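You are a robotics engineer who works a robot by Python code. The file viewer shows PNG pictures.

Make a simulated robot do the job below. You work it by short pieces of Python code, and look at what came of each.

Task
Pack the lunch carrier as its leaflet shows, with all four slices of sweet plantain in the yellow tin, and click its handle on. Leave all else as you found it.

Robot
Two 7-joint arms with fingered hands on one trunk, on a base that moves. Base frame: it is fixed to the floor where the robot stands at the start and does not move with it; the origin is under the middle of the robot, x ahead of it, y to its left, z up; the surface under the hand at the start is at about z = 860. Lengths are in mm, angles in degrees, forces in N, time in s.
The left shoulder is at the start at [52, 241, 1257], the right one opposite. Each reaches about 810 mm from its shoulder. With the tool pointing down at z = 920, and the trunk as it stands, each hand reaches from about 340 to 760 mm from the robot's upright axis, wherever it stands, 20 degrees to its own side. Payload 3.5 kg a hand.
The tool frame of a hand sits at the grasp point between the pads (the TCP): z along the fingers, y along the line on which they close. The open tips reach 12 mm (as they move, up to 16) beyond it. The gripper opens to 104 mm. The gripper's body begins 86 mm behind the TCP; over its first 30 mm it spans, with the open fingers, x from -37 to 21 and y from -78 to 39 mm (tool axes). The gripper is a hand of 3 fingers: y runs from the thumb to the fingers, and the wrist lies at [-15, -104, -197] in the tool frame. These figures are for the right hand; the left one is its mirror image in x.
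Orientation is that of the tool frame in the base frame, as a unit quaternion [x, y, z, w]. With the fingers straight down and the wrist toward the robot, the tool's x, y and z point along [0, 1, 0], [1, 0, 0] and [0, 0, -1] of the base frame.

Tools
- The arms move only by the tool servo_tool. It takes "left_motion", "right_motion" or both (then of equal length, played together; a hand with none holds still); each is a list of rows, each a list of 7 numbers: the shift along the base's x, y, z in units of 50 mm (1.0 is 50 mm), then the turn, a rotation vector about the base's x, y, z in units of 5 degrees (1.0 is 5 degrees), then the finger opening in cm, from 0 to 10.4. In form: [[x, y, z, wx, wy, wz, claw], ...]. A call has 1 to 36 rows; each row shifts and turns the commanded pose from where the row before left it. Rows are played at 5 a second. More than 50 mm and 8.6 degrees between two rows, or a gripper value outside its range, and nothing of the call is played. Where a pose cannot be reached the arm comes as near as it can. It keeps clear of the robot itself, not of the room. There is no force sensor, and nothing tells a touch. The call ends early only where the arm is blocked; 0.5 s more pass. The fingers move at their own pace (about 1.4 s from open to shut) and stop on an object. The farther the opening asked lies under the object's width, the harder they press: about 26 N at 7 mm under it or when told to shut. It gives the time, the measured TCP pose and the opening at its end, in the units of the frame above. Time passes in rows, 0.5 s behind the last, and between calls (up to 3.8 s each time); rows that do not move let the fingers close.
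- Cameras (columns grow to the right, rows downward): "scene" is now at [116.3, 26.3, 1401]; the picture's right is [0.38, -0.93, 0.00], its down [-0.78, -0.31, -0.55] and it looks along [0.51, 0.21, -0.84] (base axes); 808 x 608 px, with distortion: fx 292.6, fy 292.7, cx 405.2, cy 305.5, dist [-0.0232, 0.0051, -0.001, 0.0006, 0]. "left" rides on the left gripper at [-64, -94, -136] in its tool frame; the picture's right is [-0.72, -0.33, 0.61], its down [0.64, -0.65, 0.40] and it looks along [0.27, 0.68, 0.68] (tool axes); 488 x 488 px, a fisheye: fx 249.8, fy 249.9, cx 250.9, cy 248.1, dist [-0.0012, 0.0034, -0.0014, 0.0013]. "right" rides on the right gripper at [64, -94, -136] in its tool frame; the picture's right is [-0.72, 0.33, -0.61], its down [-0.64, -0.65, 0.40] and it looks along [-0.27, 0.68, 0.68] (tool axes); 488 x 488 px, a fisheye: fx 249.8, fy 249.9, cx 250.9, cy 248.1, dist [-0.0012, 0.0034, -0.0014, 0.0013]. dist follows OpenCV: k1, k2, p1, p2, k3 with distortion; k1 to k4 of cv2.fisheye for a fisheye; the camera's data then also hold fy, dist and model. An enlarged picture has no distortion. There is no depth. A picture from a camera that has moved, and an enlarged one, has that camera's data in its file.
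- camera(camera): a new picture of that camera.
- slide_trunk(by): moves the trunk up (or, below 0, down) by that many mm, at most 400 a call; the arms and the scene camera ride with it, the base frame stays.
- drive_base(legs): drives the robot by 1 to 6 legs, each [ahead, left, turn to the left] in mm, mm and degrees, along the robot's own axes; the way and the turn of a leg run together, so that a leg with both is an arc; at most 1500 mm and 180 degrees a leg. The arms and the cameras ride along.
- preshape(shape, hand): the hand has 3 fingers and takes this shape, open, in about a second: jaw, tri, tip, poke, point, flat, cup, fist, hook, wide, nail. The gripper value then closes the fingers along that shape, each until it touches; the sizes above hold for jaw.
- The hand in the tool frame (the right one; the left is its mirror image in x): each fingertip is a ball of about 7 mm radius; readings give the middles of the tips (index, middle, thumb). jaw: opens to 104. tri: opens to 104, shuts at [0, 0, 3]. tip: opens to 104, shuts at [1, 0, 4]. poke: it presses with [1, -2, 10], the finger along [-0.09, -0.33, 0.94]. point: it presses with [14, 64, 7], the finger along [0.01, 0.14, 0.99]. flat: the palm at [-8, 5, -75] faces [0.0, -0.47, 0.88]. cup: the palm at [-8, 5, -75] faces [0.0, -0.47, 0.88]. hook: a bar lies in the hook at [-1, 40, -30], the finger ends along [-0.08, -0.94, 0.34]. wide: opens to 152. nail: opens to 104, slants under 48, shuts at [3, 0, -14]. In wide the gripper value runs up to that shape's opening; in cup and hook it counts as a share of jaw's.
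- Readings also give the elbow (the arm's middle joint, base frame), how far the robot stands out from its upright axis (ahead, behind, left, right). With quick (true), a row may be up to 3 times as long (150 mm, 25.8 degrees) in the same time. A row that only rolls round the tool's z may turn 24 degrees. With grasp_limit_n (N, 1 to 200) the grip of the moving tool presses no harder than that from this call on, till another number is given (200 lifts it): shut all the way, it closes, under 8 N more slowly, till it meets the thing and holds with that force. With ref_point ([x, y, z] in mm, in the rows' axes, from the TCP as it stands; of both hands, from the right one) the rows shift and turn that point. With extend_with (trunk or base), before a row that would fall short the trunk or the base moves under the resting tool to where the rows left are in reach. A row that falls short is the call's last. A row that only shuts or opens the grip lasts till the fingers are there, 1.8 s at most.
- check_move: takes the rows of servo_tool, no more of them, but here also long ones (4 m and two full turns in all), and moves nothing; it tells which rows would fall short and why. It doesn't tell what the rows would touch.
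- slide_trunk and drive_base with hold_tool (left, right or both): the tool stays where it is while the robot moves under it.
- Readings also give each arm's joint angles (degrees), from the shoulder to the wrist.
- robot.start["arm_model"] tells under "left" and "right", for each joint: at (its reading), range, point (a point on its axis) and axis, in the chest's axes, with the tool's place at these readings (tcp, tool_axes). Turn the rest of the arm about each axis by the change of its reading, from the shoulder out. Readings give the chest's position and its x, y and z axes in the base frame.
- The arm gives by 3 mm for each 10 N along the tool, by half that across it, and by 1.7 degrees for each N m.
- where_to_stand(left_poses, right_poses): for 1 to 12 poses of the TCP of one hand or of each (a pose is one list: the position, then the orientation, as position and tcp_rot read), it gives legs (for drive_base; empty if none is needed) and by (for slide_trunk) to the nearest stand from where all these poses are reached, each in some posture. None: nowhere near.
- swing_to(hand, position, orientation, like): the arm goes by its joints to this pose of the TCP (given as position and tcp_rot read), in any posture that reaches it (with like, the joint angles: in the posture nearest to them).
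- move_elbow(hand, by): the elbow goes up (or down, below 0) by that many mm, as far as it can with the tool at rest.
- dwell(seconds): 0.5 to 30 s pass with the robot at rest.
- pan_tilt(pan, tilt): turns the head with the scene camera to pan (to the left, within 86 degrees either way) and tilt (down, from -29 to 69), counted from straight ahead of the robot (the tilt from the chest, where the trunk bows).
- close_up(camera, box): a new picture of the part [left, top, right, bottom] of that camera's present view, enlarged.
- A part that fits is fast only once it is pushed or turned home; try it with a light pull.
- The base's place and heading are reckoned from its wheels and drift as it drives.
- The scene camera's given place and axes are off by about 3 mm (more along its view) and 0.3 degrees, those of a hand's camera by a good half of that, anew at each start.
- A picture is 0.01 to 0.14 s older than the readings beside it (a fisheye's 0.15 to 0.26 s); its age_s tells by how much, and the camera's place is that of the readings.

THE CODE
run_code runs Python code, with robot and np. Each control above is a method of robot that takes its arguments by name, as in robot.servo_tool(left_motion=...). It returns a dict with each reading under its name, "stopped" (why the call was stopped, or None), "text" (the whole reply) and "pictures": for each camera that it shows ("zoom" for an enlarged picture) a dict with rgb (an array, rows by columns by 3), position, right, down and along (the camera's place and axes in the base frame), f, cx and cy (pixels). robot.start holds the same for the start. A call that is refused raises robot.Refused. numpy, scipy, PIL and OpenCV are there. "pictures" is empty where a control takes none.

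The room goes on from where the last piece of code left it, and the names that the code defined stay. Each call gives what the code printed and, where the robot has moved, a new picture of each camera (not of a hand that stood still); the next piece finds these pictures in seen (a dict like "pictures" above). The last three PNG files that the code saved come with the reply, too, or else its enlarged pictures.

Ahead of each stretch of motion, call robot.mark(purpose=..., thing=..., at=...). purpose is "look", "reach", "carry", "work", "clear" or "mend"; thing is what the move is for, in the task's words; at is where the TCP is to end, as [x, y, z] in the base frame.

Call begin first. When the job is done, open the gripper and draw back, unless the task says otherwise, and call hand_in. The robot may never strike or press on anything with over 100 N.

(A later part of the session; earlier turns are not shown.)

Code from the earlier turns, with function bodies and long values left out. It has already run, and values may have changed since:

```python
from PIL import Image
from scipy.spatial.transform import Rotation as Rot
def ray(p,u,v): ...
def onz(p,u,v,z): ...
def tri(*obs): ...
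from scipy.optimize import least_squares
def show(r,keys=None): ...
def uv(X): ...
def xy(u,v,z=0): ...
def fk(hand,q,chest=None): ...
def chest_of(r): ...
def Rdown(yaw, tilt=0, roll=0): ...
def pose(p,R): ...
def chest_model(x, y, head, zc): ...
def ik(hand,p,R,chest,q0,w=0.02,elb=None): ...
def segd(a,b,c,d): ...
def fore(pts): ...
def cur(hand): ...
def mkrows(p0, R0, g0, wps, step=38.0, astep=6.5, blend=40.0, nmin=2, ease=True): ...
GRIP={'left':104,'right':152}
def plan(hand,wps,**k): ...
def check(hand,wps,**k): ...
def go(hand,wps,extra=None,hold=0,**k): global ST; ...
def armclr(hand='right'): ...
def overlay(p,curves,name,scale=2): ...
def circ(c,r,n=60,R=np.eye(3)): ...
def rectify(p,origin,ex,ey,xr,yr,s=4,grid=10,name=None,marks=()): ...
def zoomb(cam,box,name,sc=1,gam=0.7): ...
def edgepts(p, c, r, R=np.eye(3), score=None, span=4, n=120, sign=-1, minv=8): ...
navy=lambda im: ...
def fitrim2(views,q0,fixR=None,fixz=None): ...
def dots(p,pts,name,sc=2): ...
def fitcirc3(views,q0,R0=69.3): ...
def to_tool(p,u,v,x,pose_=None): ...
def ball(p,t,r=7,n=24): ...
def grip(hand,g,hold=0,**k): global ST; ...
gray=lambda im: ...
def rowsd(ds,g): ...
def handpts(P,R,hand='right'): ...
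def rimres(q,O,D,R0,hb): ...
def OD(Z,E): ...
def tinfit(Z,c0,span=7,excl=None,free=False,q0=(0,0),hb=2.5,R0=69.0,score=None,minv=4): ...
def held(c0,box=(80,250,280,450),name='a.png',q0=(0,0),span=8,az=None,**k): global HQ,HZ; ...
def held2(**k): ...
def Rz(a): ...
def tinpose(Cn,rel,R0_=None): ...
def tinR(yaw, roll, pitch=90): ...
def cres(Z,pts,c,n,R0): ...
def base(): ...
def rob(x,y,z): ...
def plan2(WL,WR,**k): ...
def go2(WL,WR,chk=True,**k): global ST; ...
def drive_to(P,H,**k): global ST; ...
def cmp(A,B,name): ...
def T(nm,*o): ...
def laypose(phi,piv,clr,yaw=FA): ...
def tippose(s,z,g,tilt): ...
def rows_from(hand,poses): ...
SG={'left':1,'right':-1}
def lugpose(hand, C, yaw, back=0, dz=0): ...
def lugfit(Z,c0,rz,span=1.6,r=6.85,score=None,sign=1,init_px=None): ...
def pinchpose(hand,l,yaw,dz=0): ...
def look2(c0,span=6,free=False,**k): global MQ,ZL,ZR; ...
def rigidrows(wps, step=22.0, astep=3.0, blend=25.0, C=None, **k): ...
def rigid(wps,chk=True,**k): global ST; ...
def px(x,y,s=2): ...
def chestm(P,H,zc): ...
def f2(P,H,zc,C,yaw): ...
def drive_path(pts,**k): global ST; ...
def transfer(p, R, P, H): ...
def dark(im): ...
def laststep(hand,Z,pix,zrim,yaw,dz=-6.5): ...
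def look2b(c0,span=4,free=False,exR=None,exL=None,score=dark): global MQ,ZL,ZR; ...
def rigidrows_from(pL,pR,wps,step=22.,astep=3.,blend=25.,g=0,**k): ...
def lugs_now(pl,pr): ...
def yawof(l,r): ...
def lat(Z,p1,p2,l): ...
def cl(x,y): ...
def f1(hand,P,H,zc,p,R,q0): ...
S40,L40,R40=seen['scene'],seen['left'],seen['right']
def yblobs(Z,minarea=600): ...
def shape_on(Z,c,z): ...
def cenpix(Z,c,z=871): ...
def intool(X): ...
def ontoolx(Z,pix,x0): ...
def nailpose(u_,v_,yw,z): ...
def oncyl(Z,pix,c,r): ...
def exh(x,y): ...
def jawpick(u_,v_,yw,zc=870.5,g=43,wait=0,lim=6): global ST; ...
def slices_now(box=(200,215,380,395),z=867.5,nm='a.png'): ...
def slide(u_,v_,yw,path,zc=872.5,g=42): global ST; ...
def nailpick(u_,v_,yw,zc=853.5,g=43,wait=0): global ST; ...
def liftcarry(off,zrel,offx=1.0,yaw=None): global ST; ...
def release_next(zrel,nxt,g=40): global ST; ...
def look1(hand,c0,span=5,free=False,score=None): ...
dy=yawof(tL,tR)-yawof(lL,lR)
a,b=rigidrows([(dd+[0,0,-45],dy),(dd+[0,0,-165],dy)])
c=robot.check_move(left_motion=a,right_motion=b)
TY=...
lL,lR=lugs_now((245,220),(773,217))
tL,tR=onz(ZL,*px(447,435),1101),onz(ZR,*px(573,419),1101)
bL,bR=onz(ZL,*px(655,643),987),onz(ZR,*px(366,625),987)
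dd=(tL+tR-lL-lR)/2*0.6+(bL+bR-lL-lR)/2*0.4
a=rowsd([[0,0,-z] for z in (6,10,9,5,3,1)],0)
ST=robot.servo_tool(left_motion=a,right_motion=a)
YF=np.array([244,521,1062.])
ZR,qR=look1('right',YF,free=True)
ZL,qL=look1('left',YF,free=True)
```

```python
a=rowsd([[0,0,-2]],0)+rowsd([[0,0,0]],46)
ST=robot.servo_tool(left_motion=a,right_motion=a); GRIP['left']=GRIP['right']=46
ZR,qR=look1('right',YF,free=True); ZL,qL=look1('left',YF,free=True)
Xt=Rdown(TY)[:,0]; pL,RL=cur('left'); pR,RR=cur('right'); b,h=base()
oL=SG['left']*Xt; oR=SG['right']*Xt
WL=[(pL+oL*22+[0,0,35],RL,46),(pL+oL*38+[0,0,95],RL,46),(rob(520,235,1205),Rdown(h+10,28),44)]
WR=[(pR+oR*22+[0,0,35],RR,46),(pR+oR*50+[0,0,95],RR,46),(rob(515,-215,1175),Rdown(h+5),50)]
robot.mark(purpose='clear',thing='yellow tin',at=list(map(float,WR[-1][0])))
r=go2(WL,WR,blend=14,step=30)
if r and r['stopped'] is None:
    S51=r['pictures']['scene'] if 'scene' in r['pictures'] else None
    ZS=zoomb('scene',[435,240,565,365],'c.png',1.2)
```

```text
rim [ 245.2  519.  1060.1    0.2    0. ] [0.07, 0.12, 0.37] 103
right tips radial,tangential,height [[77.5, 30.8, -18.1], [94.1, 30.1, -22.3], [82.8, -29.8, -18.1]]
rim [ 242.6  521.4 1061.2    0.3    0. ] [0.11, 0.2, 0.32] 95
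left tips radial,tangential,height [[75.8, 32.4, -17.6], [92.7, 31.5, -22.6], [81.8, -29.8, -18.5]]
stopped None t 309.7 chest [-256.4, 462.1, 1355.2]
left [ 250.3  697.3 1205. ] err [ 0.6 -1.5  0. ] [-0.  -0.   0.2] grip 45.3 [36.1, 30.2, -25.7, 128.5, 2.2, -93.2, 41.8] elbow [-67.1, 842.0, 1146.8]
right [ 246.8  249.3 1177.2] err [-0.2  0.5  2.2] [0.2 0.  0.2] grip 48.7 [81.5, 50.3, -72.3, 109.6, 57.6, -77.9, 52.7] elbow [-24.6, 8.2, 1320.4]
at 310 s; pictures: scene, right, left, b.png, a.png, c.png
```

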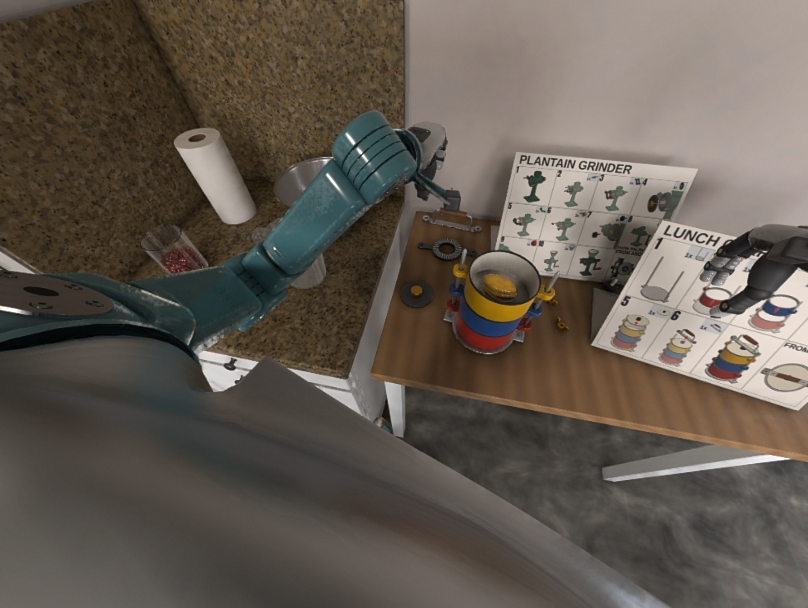

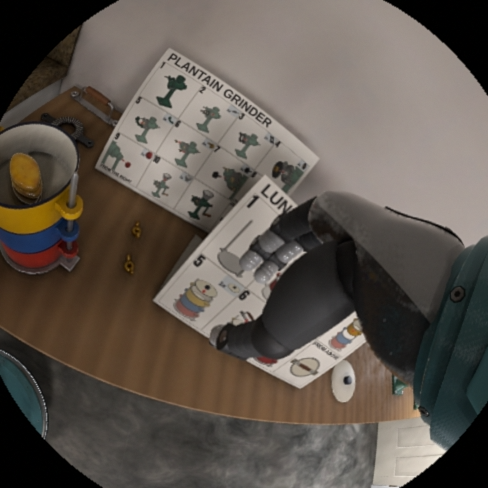

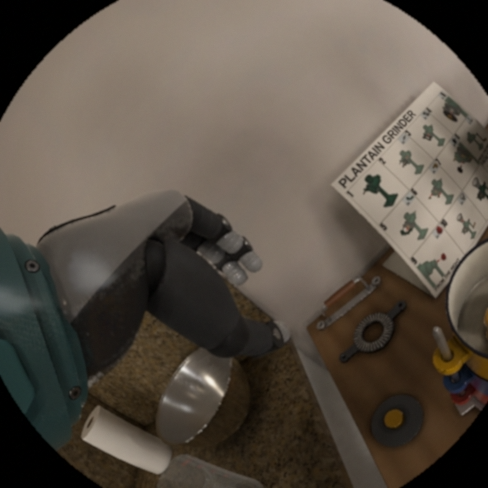

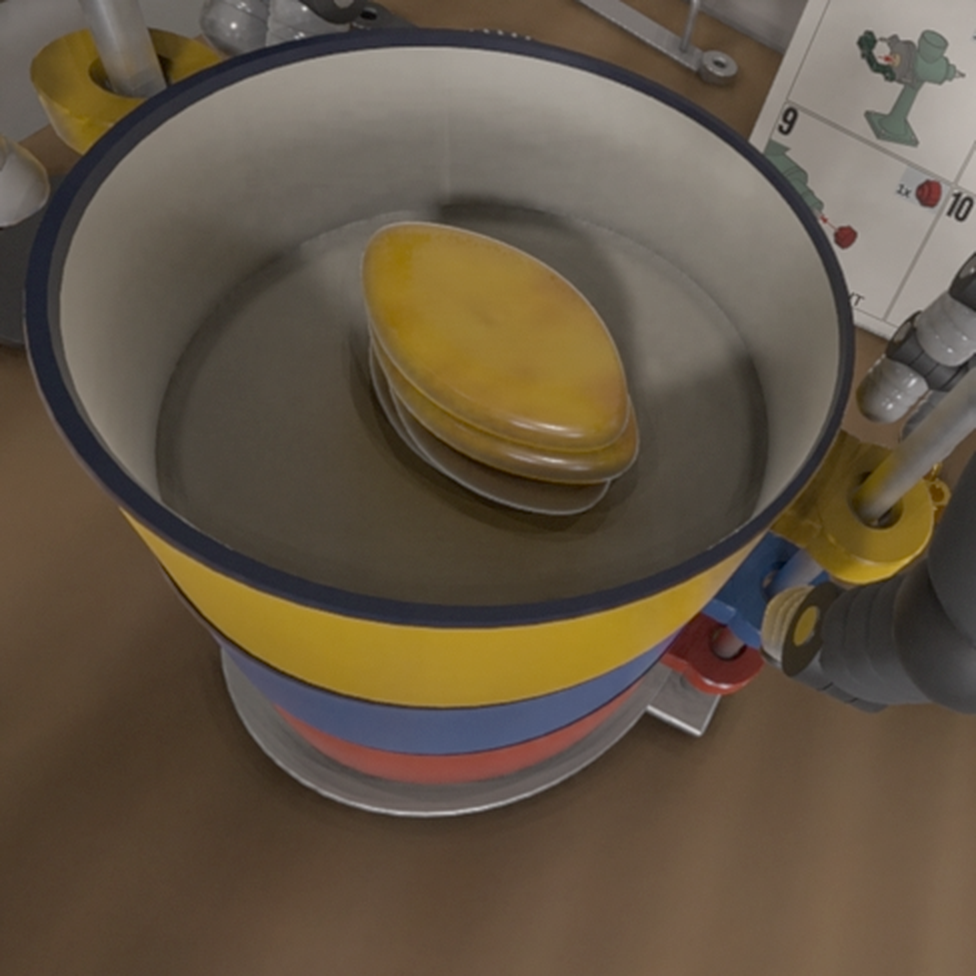

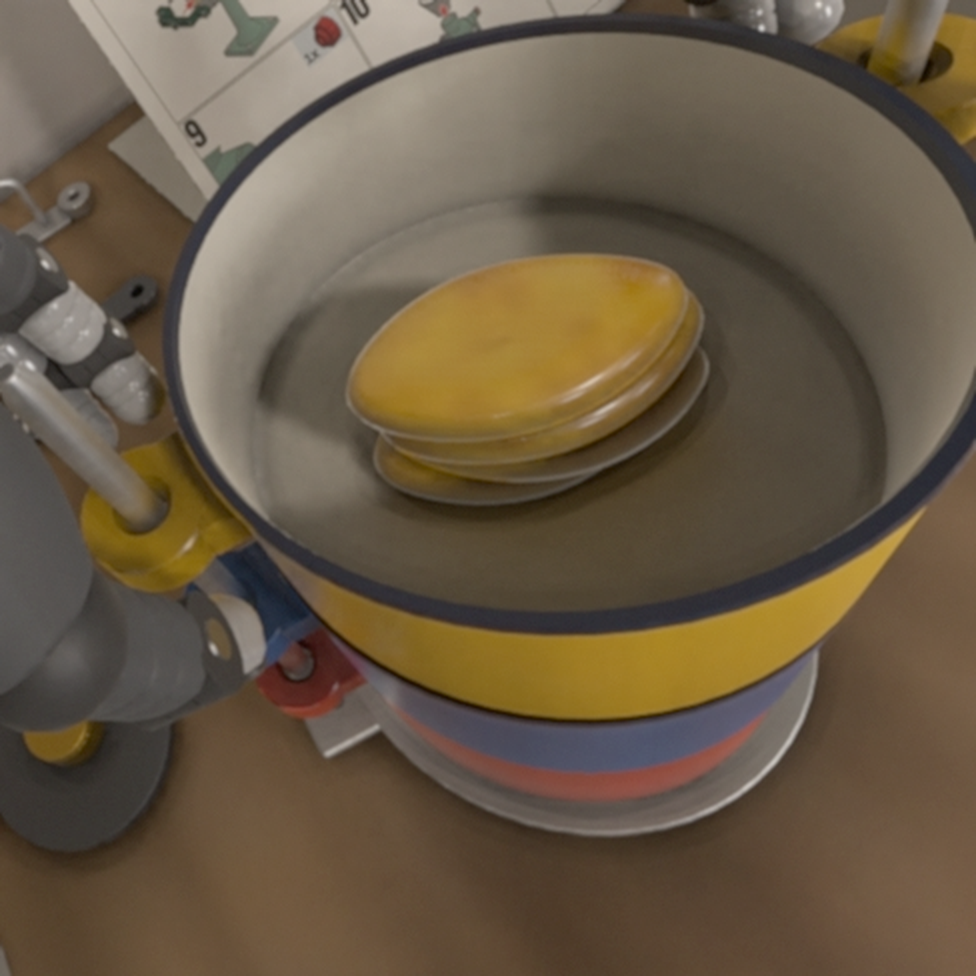

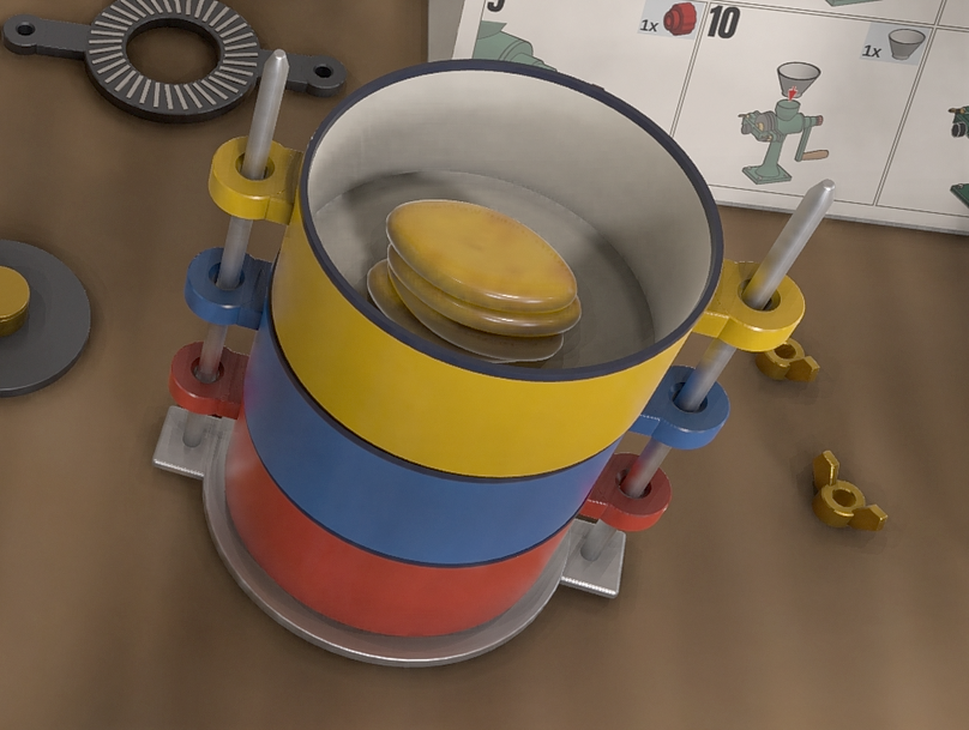

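```python
S52,L52,R52=seen['scene'],seen['left'],seen['right']
Z52s=robot.close_up(camera='scene',box=[405,195,505,270])['pictures']['zoom']; Z52l=robot.close_up(camera='left',box=[305,258,395,348])['pictures']['zoom']
robot.mark(purpose='reach',thing='lid',at=list(map(float,xy(372,-443,890))))
drive_path([(xy(-65,-80),base()[1])])
ZR=zoomb('right',[120,275,260,415],'b.png',2); print(uv(cur('right')[0]))
```

```text
legs [[228.2, -558.1, 0.0]] stopped None base table [-72.2 -77.4] heading table -16.3 t 313.2
[ 365.  -427.6 1176.8]
at 313 s; pictures: scene, right, left, b.png
```

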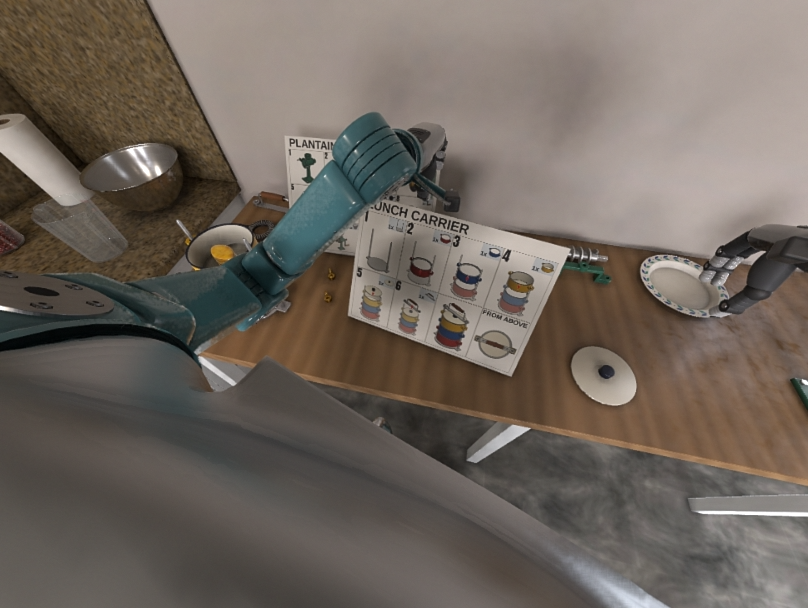

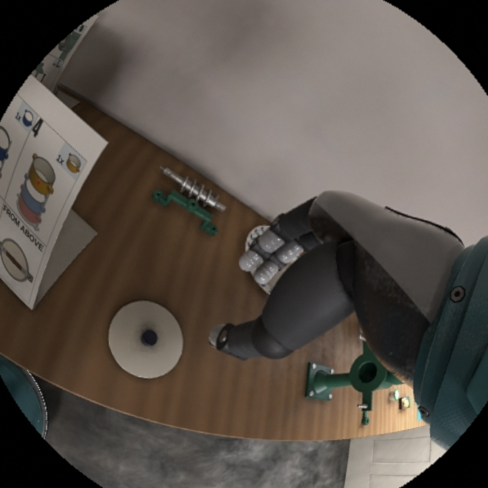

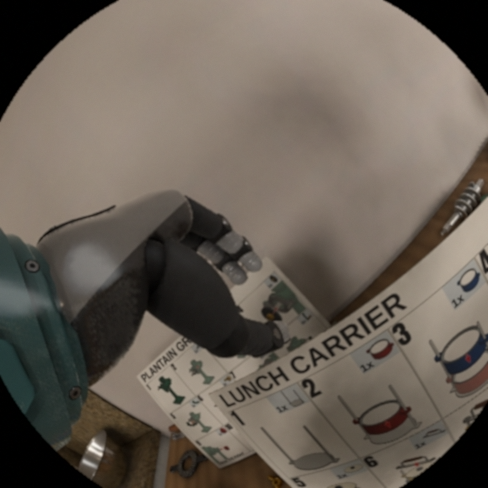

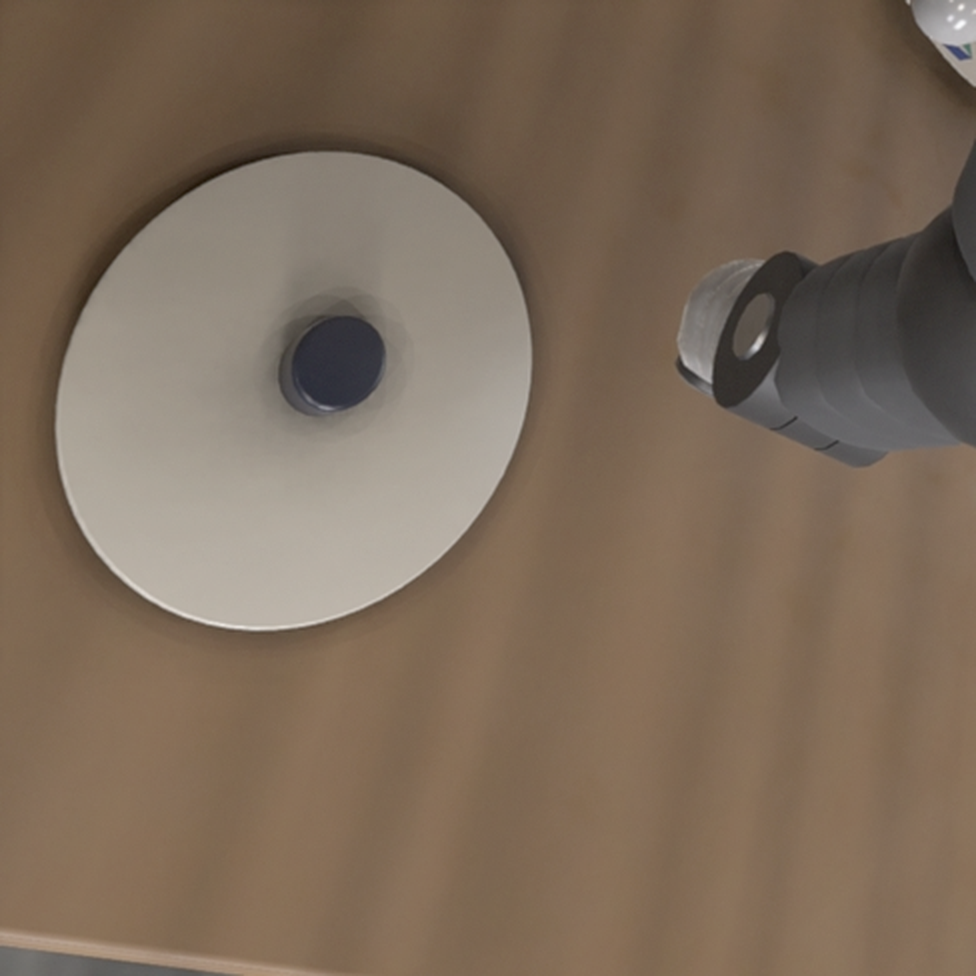

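```python
S53=seen['scene']; R53=seen['right']; L53=seen['left']
ZS=zoomb('scene',[560,338,650,410],'c.png',1.2)
Zlf=zoomb('scene',[345,270,535,385],'a.png',1.6,gam=1)
```

```text
at 313 s; pictures: c.png, a.png
```

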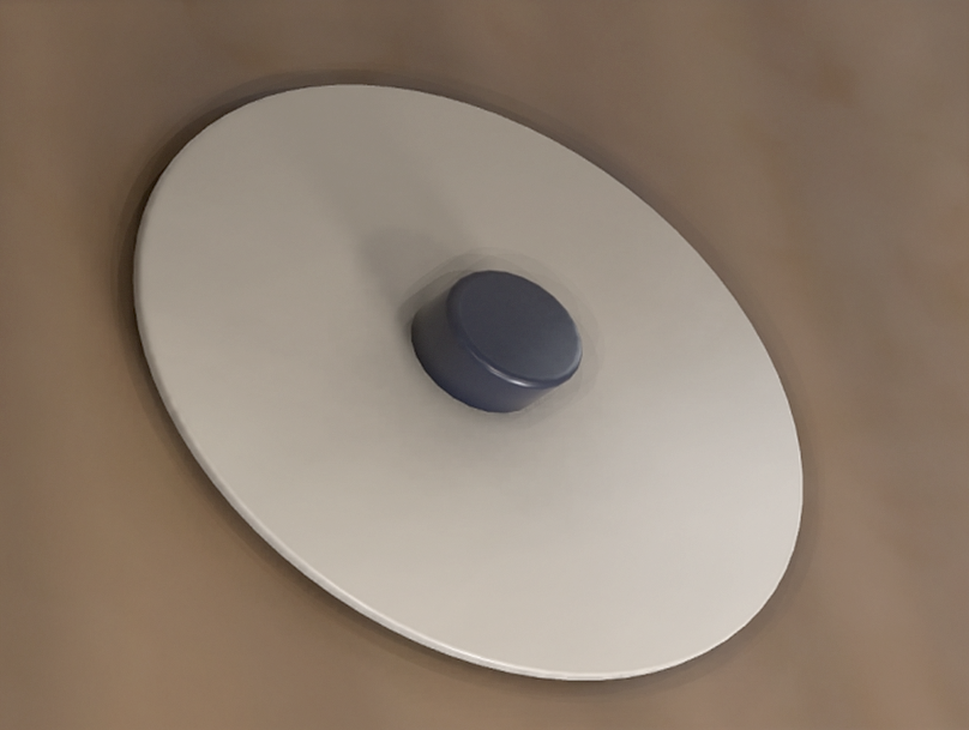

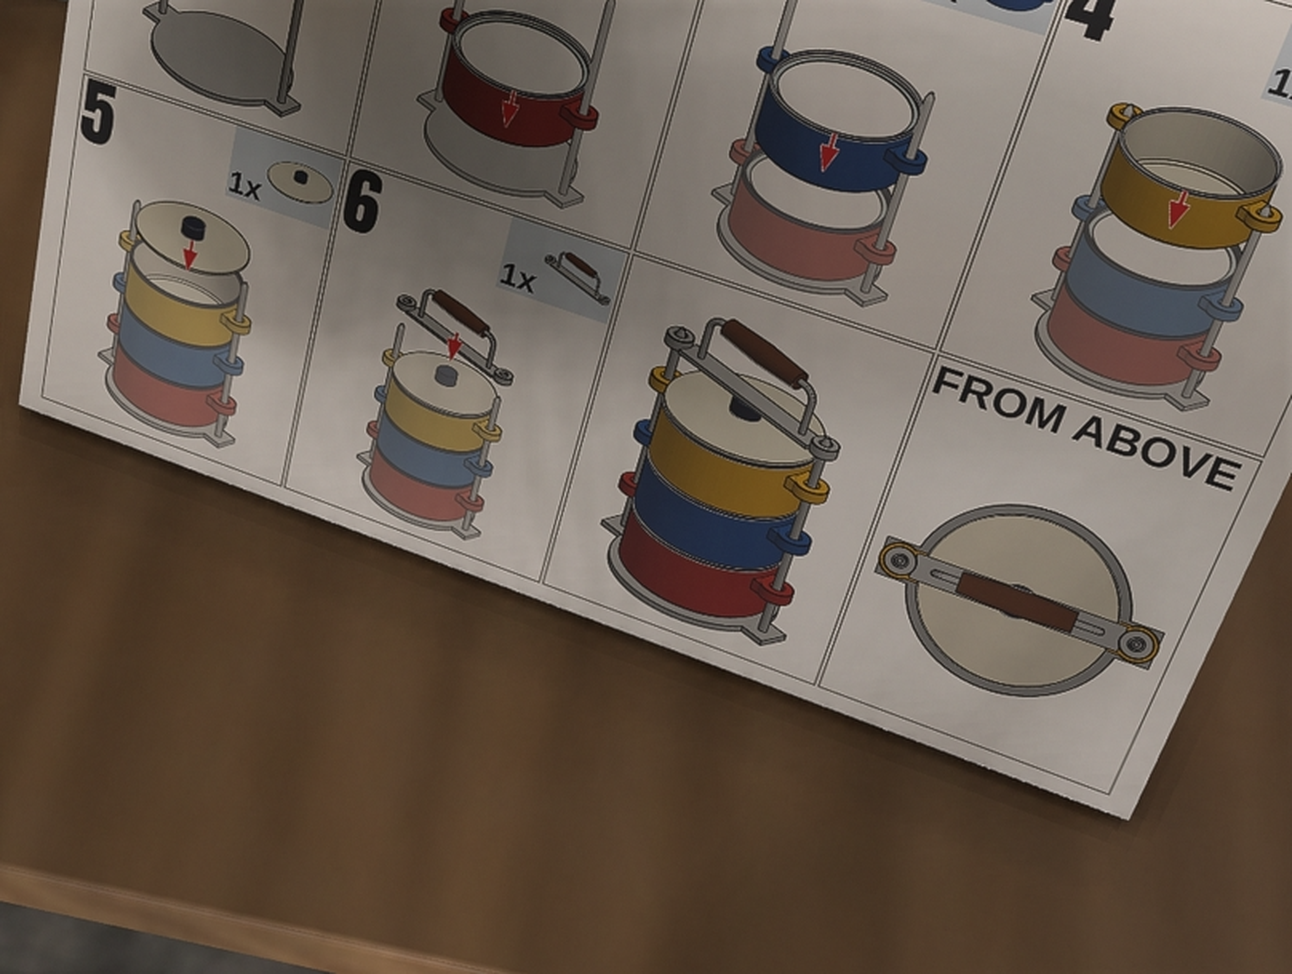

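```python
def lum(im): return im[...,0]*.2+im[...,1]*.3+im[...,2]*.5
def lidfit(Z,c0,R0=69.3,span=8,free=False,excl=None,score=lum):
    q=np.array([*c0,0,0],float)
    for sp in (span,2.5):
        Rq=Rot.from_rotvec([q[3]/57.3,q[4]/57.3,0]).as_matrix()
        E=edgepts(Z,q[:3],R0,R=Rq,score=score,span=sp,minv=4)
        if excl is not None: E=np.array([e for e in E if not excl(e[0],e[1])])
        O,D=OD(Z,E)
        if free: s=least_squares(lambda x:rimres(x,O,D,R0,2.0),q,loss='cauchy',f_scale=.3); q=s.x
        else: s=least_squares(lambda x:rimres(np.r_[x,0,0],O,D,R0,2.0),q[:3],loss='cauchy',f_scale=.3); q[:3]=s.x
    print('lid',q,np.percentile(abs(s.fun),[50,80,95]).round(2).tolist(),len(E)); return q,E
def onaxis(Z,pix,c):
    o,d=ray(Z,*pix); t=((c[:2]-o[:2])@d[:2])/(d[:2]@d[:2]); X=o+d*t; return X, np.linalg.norm((X-c)[:2])
kt=T('knob top',(ZR,*px(338,363)),(ZS,*px(515,326,1.2)))
for Z,pt,pb,s in ((ZR,(338,363),None,2),(ZS,(515,326),(479,357),1.2)):
    c0=onz(Z,*px(*pt,s),893); c0[2]=868
    q,E=lidfit(Z,c0,span=14); print(uv(q[:3]),'knob top',onaxis(Z,px(*pt,s),q[:3]), 'base',onaxis(Z,px(*pb,s),q[:3]) if pb else '')
    if Z is ZR: qLid=q
print('knob d',np.linalg.norm(onz(ZS,*px(447,300,1.2),897)-onz(ZS,*px(582,352,1.2),897)))
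```

```text
knob top [ 482.6 -307.4  906.6] table [ 367.8 -438.3  906.6] [0.9, 0.9]
lid [ 487.5 -309.1  871.5    0.     0. ] [0.04, 0.08, 0.12] 120
[ 372.  -441.4  871.5] knob top (array([ 487.5, -309.1,  889.8]), np.float64(0.005889479494477665)) base 
lid [ 486.1 -310.7  880.3    0.     0. ] [0.14, 0.19, 0.22] 120
[ 370.2 -442.5  880.3] knob top (array([ 486.2, -310.5,  901. ]), np.float64(0.20894212303762877)) base (array([ 485.7, -311.4,  885.5]), np.float64(0.8247556080077485))
knob d 27.548981282301607
at 313 s; pictures: none, as the robot has not moved
```

```python
b,h=base(); RL_=Rdown(h+5); KN=np.array([487.5,-309.1,884.5])
W=[(KN+RL_[:,0]*1.5+[0,0,42],RL_,44)]
c=check('right',W+[(KN,RL_,44)])
if 'every row' in c['text']:
    go('right',W); print('elbow',uv(ST['right_elbow']))
    ZR=zoomb('right',[105,200,335,430],'b.png',2)
    def exr(x,y): return x>235 or (x>215 and y>235)
    qLid,E=lidfit(ZR,np.array([487.5,-309.1,870]),span=6,excl=exr); dots(ZR,E,'b.png')
```

```text
10 rows: every row is in reach
right fingertips at the last pose, as now bent (base frame): [[518.0, -300.0, 881.0], [520.0, -317.0, 881.0], [455.0, -313.0, 882.0]]
stopped None | pos [ 488.5 -311.   928.5] err [ 1.2 -3.4  2. ] rot err [ 0.1  0.3 -0. ] grip 45.1 
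 joints [56.1, 43.2, -81.1, 89.1, 31.7, -49.4, 58.4] elbow [195.0, -523.0, 1215.5] tips [[6.4, 30.9, 3.6], [-11.1, 28.7, 4.8], [0.5, -30.5, 3.8]] chest [-29.8, -95.5, 1354.8]
elbow [  28.7 -557.4 1215.5]
lid [ 489.3 -311.6  869.5    0.     0. ] [0.03, 0.06, 0.09] 53
at 316 s; pictures: scene, right, b.png
```

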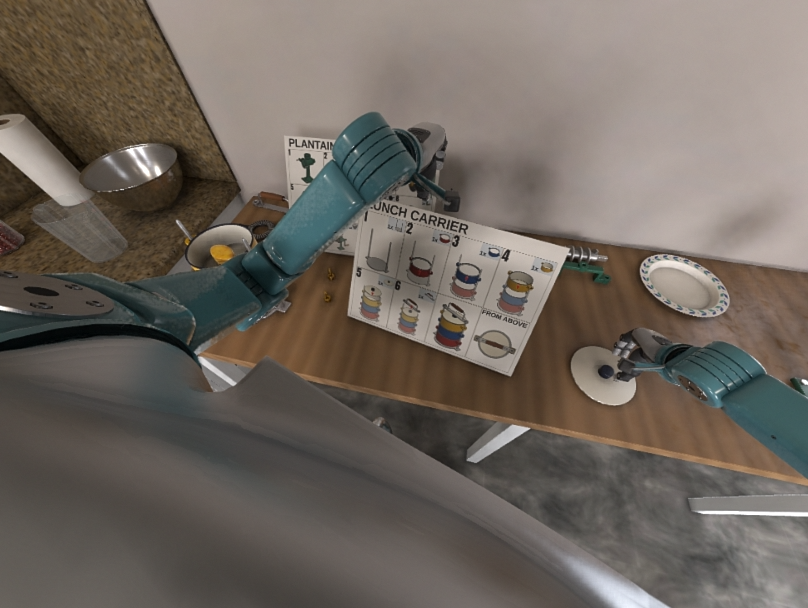

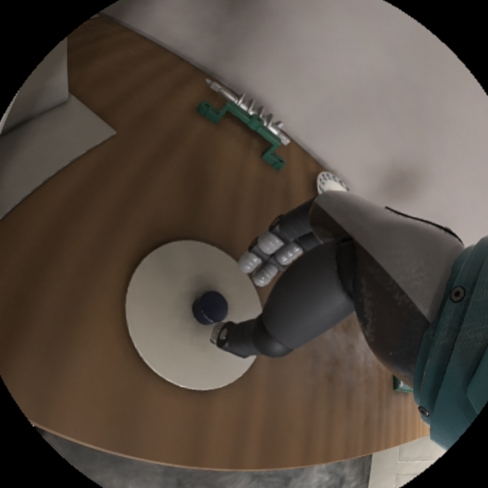

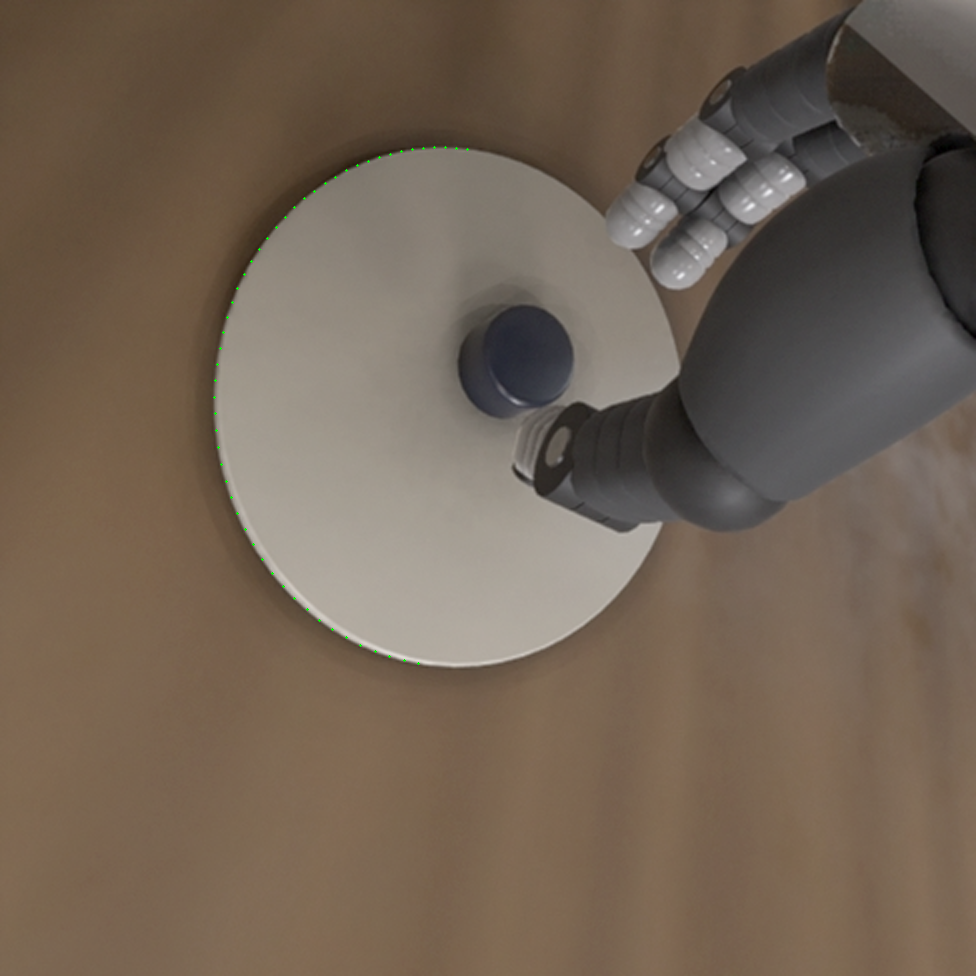

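```python
qLid,E=lidfit(ZR,qLid[:3],span=3,excl=lambda x,y:(x>295 and y<270))
kt,_=onaxis(ZR,px(528,356),qLid[:3]); kb,_=onaxis(ZR,px(502,368),qLid[:3]); print(kt,kb)
p,R=cur('right'); tg=np.r_[qLid[:2],(kt[2]+kb[2])/2+3.5+0.3]+R[:,0]*1.5; print(tg-p)
r=go('right',[(tg,R,42)],step=15)
r=grip('right',0,grasp_limit_n=200)
if 15<r['right_grip_width']<30:
    robot.mark(purpose='carry',thing='lid',at=[244,521,1076.])
    ST=robot.servo_tool(right_motion=rowsd([[0,0,5],[0,0,10],[0,0,10],[0,0,5]],0)); show(ST,['right_position','right_grip','right_fing'])
    ZR=zoomb('right',[115,190,335,410],'b.png',2); p,R=cur('right')
    ql,E=lidfit(ZR,p+[0,0,-15],span=6,free=True,excl=lambda x,y:(x>255 and y<300)); dots(ZR,E,'b.png'); print('lid in tool',R.T@(ql[:3]-p))
    ZS=zoomb('scene',[565,325,675,410],'c.png',1.2)
```

```text
lid [ 489.3 -311.6  869.4    0.     0. ] [0.03, 0.05, 0.1] 87
[ 489.2 -311.7  888. ] [ 489.3 -311.6  873.9]
[  0.6   0.9 -43.7]
stopped None | pos [ 488.5 -308.3  884.8] err [-0.6  1.8  0. ] rot err [ 0.  -0.2 -0. ] grip 41.7 
 joints [53.2, 39.0, -82.9, 80.7, 28.2, -43.6, 60.0] elbow [195.5, -498.4, 1198.5] tips [[5.3, 28.2, 4.4], [-10.8, 26.9, 4.0], [-0.4, -29.0, 3.3]] chest [-29.9, -95.5, 1354.8]
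stopped None t 318.9 pos [488.3, -308.2, 884.8] grip 19.8 tips [[6.7, 15.2, 4.2], [-10.3, 16.9, 4.1], [-0.3, -17.9, 2.8]]
stopped None
right_position [488.0, -308.7, 913.5]
right_grip_width 18.9
right_fingertips [[4.7, 15.2, 2.5], [-11.6, 16.5, 4.6], [-0.6, -17.1, 3.1]]
lid [ 486.5 -310.8  899.5    0.5    0.3] [0.01, 0.04, 0.06] 77
lid in tool [-2.  -1.6 14. ]
at 320 s; pictures: scene, right, b.png, c.png
```

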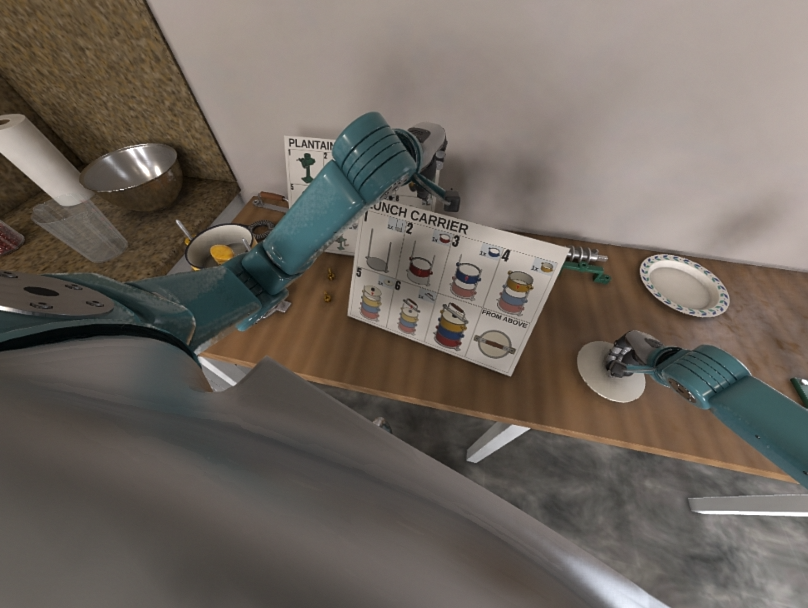

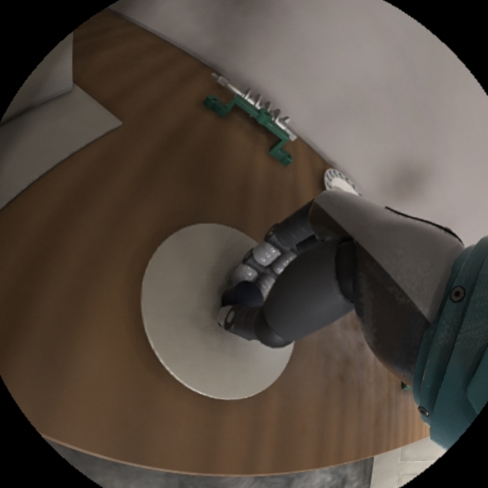

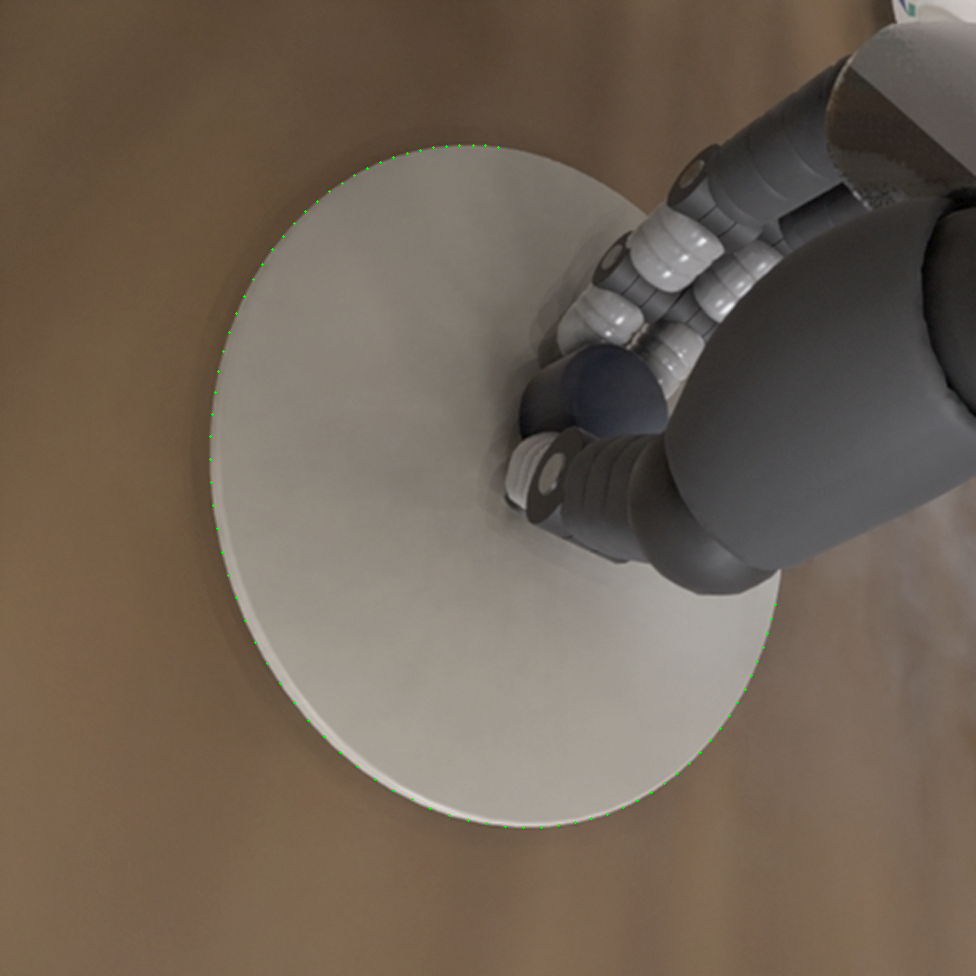

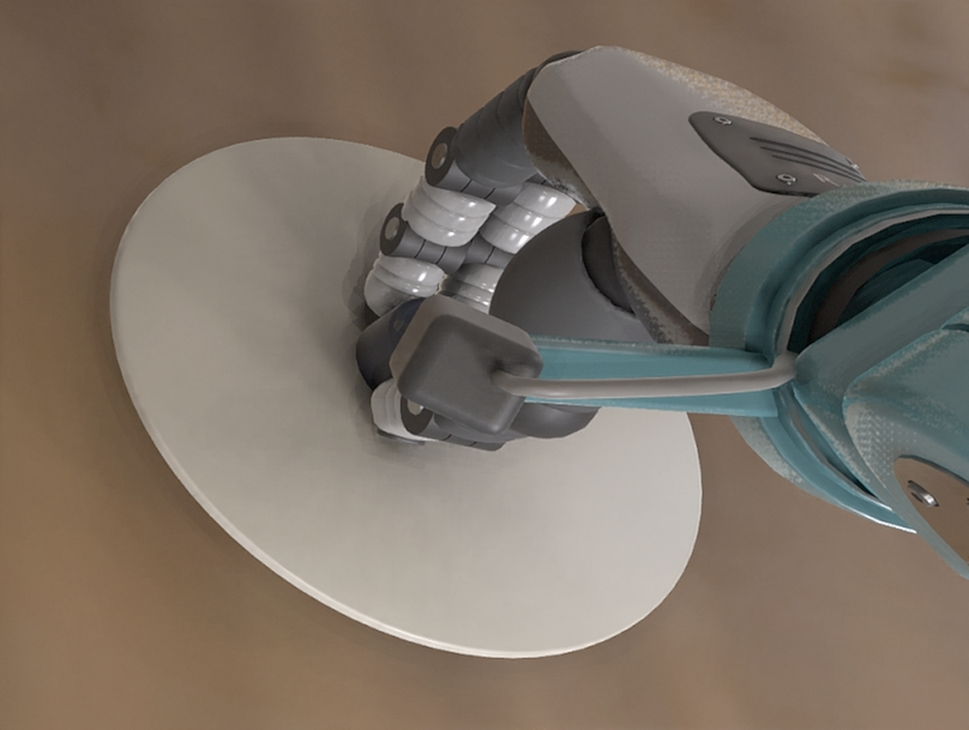

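```python
LIDT=R.T@(ql[:3]-p)
def sv(Z,name,sc):
    im=np.clip(255*(Z['rgb']/255.)**.7,0,255).astype('uint8'); im=Image.fromarray(im); im.resize((int(im.width*sc),int(im.height*sc)),Image.LANCZOS).save(name)
sv(Z52s,'a.png',1.3); sv(Z52l,'b.png',2)
print('jug rim',uv(onz(S52,290,232,1060)),uv(onz(S52,290,232,1020)),'bowl',uv(onz(S52,322,177,1000)))
print(T('jug rim',(S40,249,192),(S53,60,208)))
```

```text
jug rim [ 420.3  892.3 1060. ] [ 460.5  925.3 1020. ] bowl [ 732.   956.1 1000. ]
jug rim [ 118.2  941.6 1078.6] table [ 395.8  862.5 1078.6] [1.0, 1.0]
[ 118.2  941.6 1078.6]
at 320 s; pictures: a.png, b.png
```

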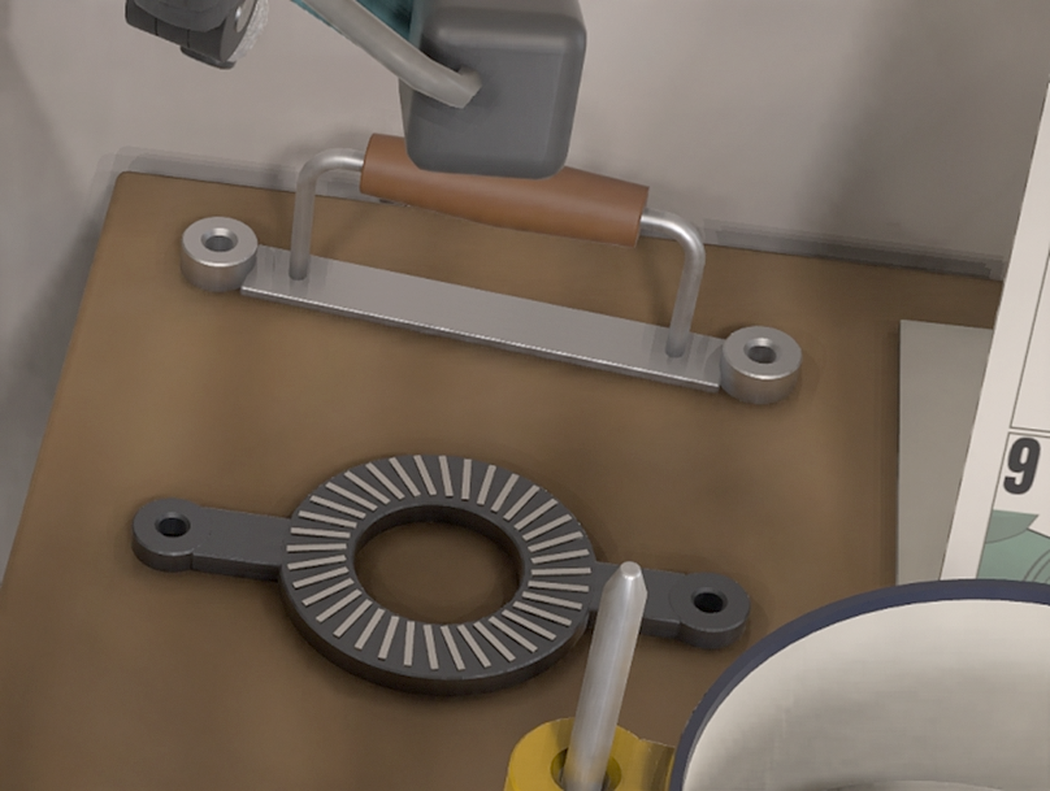

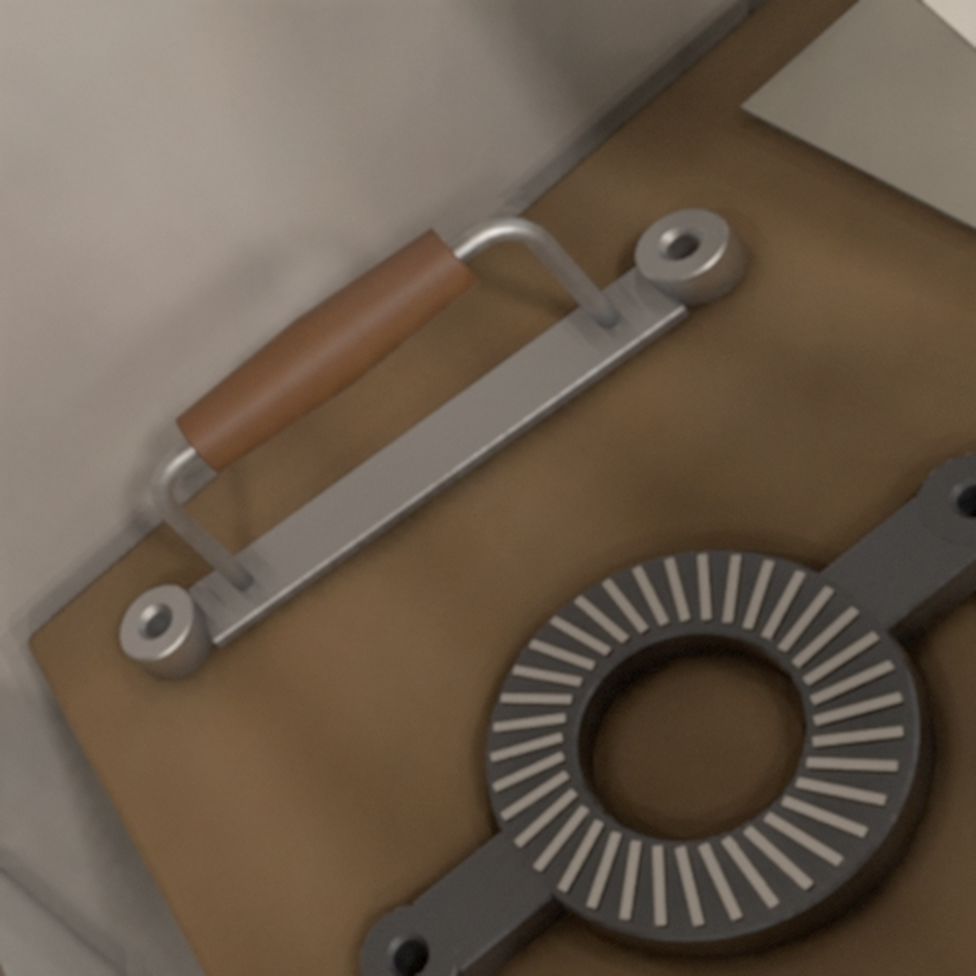

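```python
show(ST)
S=robot.camera(camera='scene')['pictures']['scene']; sv(S,'s.png',1.6)
s=1.3
HL=T('ringL',(Z52s,px(219,240,s)),(Z52l,px(156,620))) if False else None
sv(Z52s,'a.png',1.3); sv(Z52l,'b.png',2)
```

```text
stopped None
t 320.0
left_position [472.3, 148.9, 1204.1]
left_tcp_rot [0.613, 0.752, 0.187, 0.154]
left_grip_width 45.3
left_fingertips [[-5.5, 30.3, 4.6], [10.6, 28.9, 3.9], [-0.2, -30.0, 3.5]]
left_joint angles [36.0, 30.2, -25.7, 128.6, 2.2, -93.1, 41.8]
left_elbow [153.0, 289.4, 1145.2]
right_position [488.0, -308.7, 913.5]
right_tcp_rot [0.668, 0.744, 0.0, -0.002]
right_grip_width 18.9
right_fingertips [[4.7, 15.2, 2.5], [-11.6, 16.5, 4.6], [-0.6, -17.1, 3.1]]
right_joint angles [55.2, 41.7, -81.8, 86.7, 30.3, -47.8, 59.3]
right_elbow [192.3, -513.7, 1210.8]
robot x, y, heading [-45.5, -95.9, 1.2]
chest position [-29.7, -95.4, 1354.8]
chest axes [[0.9991, 0.0177, -0.0396], [-0.0177, 0.9998, 0.0], [0.0396, 0.0007, 0.9992]]
stands out [586.0, 240.0, 453.0, 489.0]
trunk travel left (down, up) [-449.0, 305.0]
head pan, tilt [30.0, 54.9]
at 320 s; pictures: s.png, a.png, b.png
```

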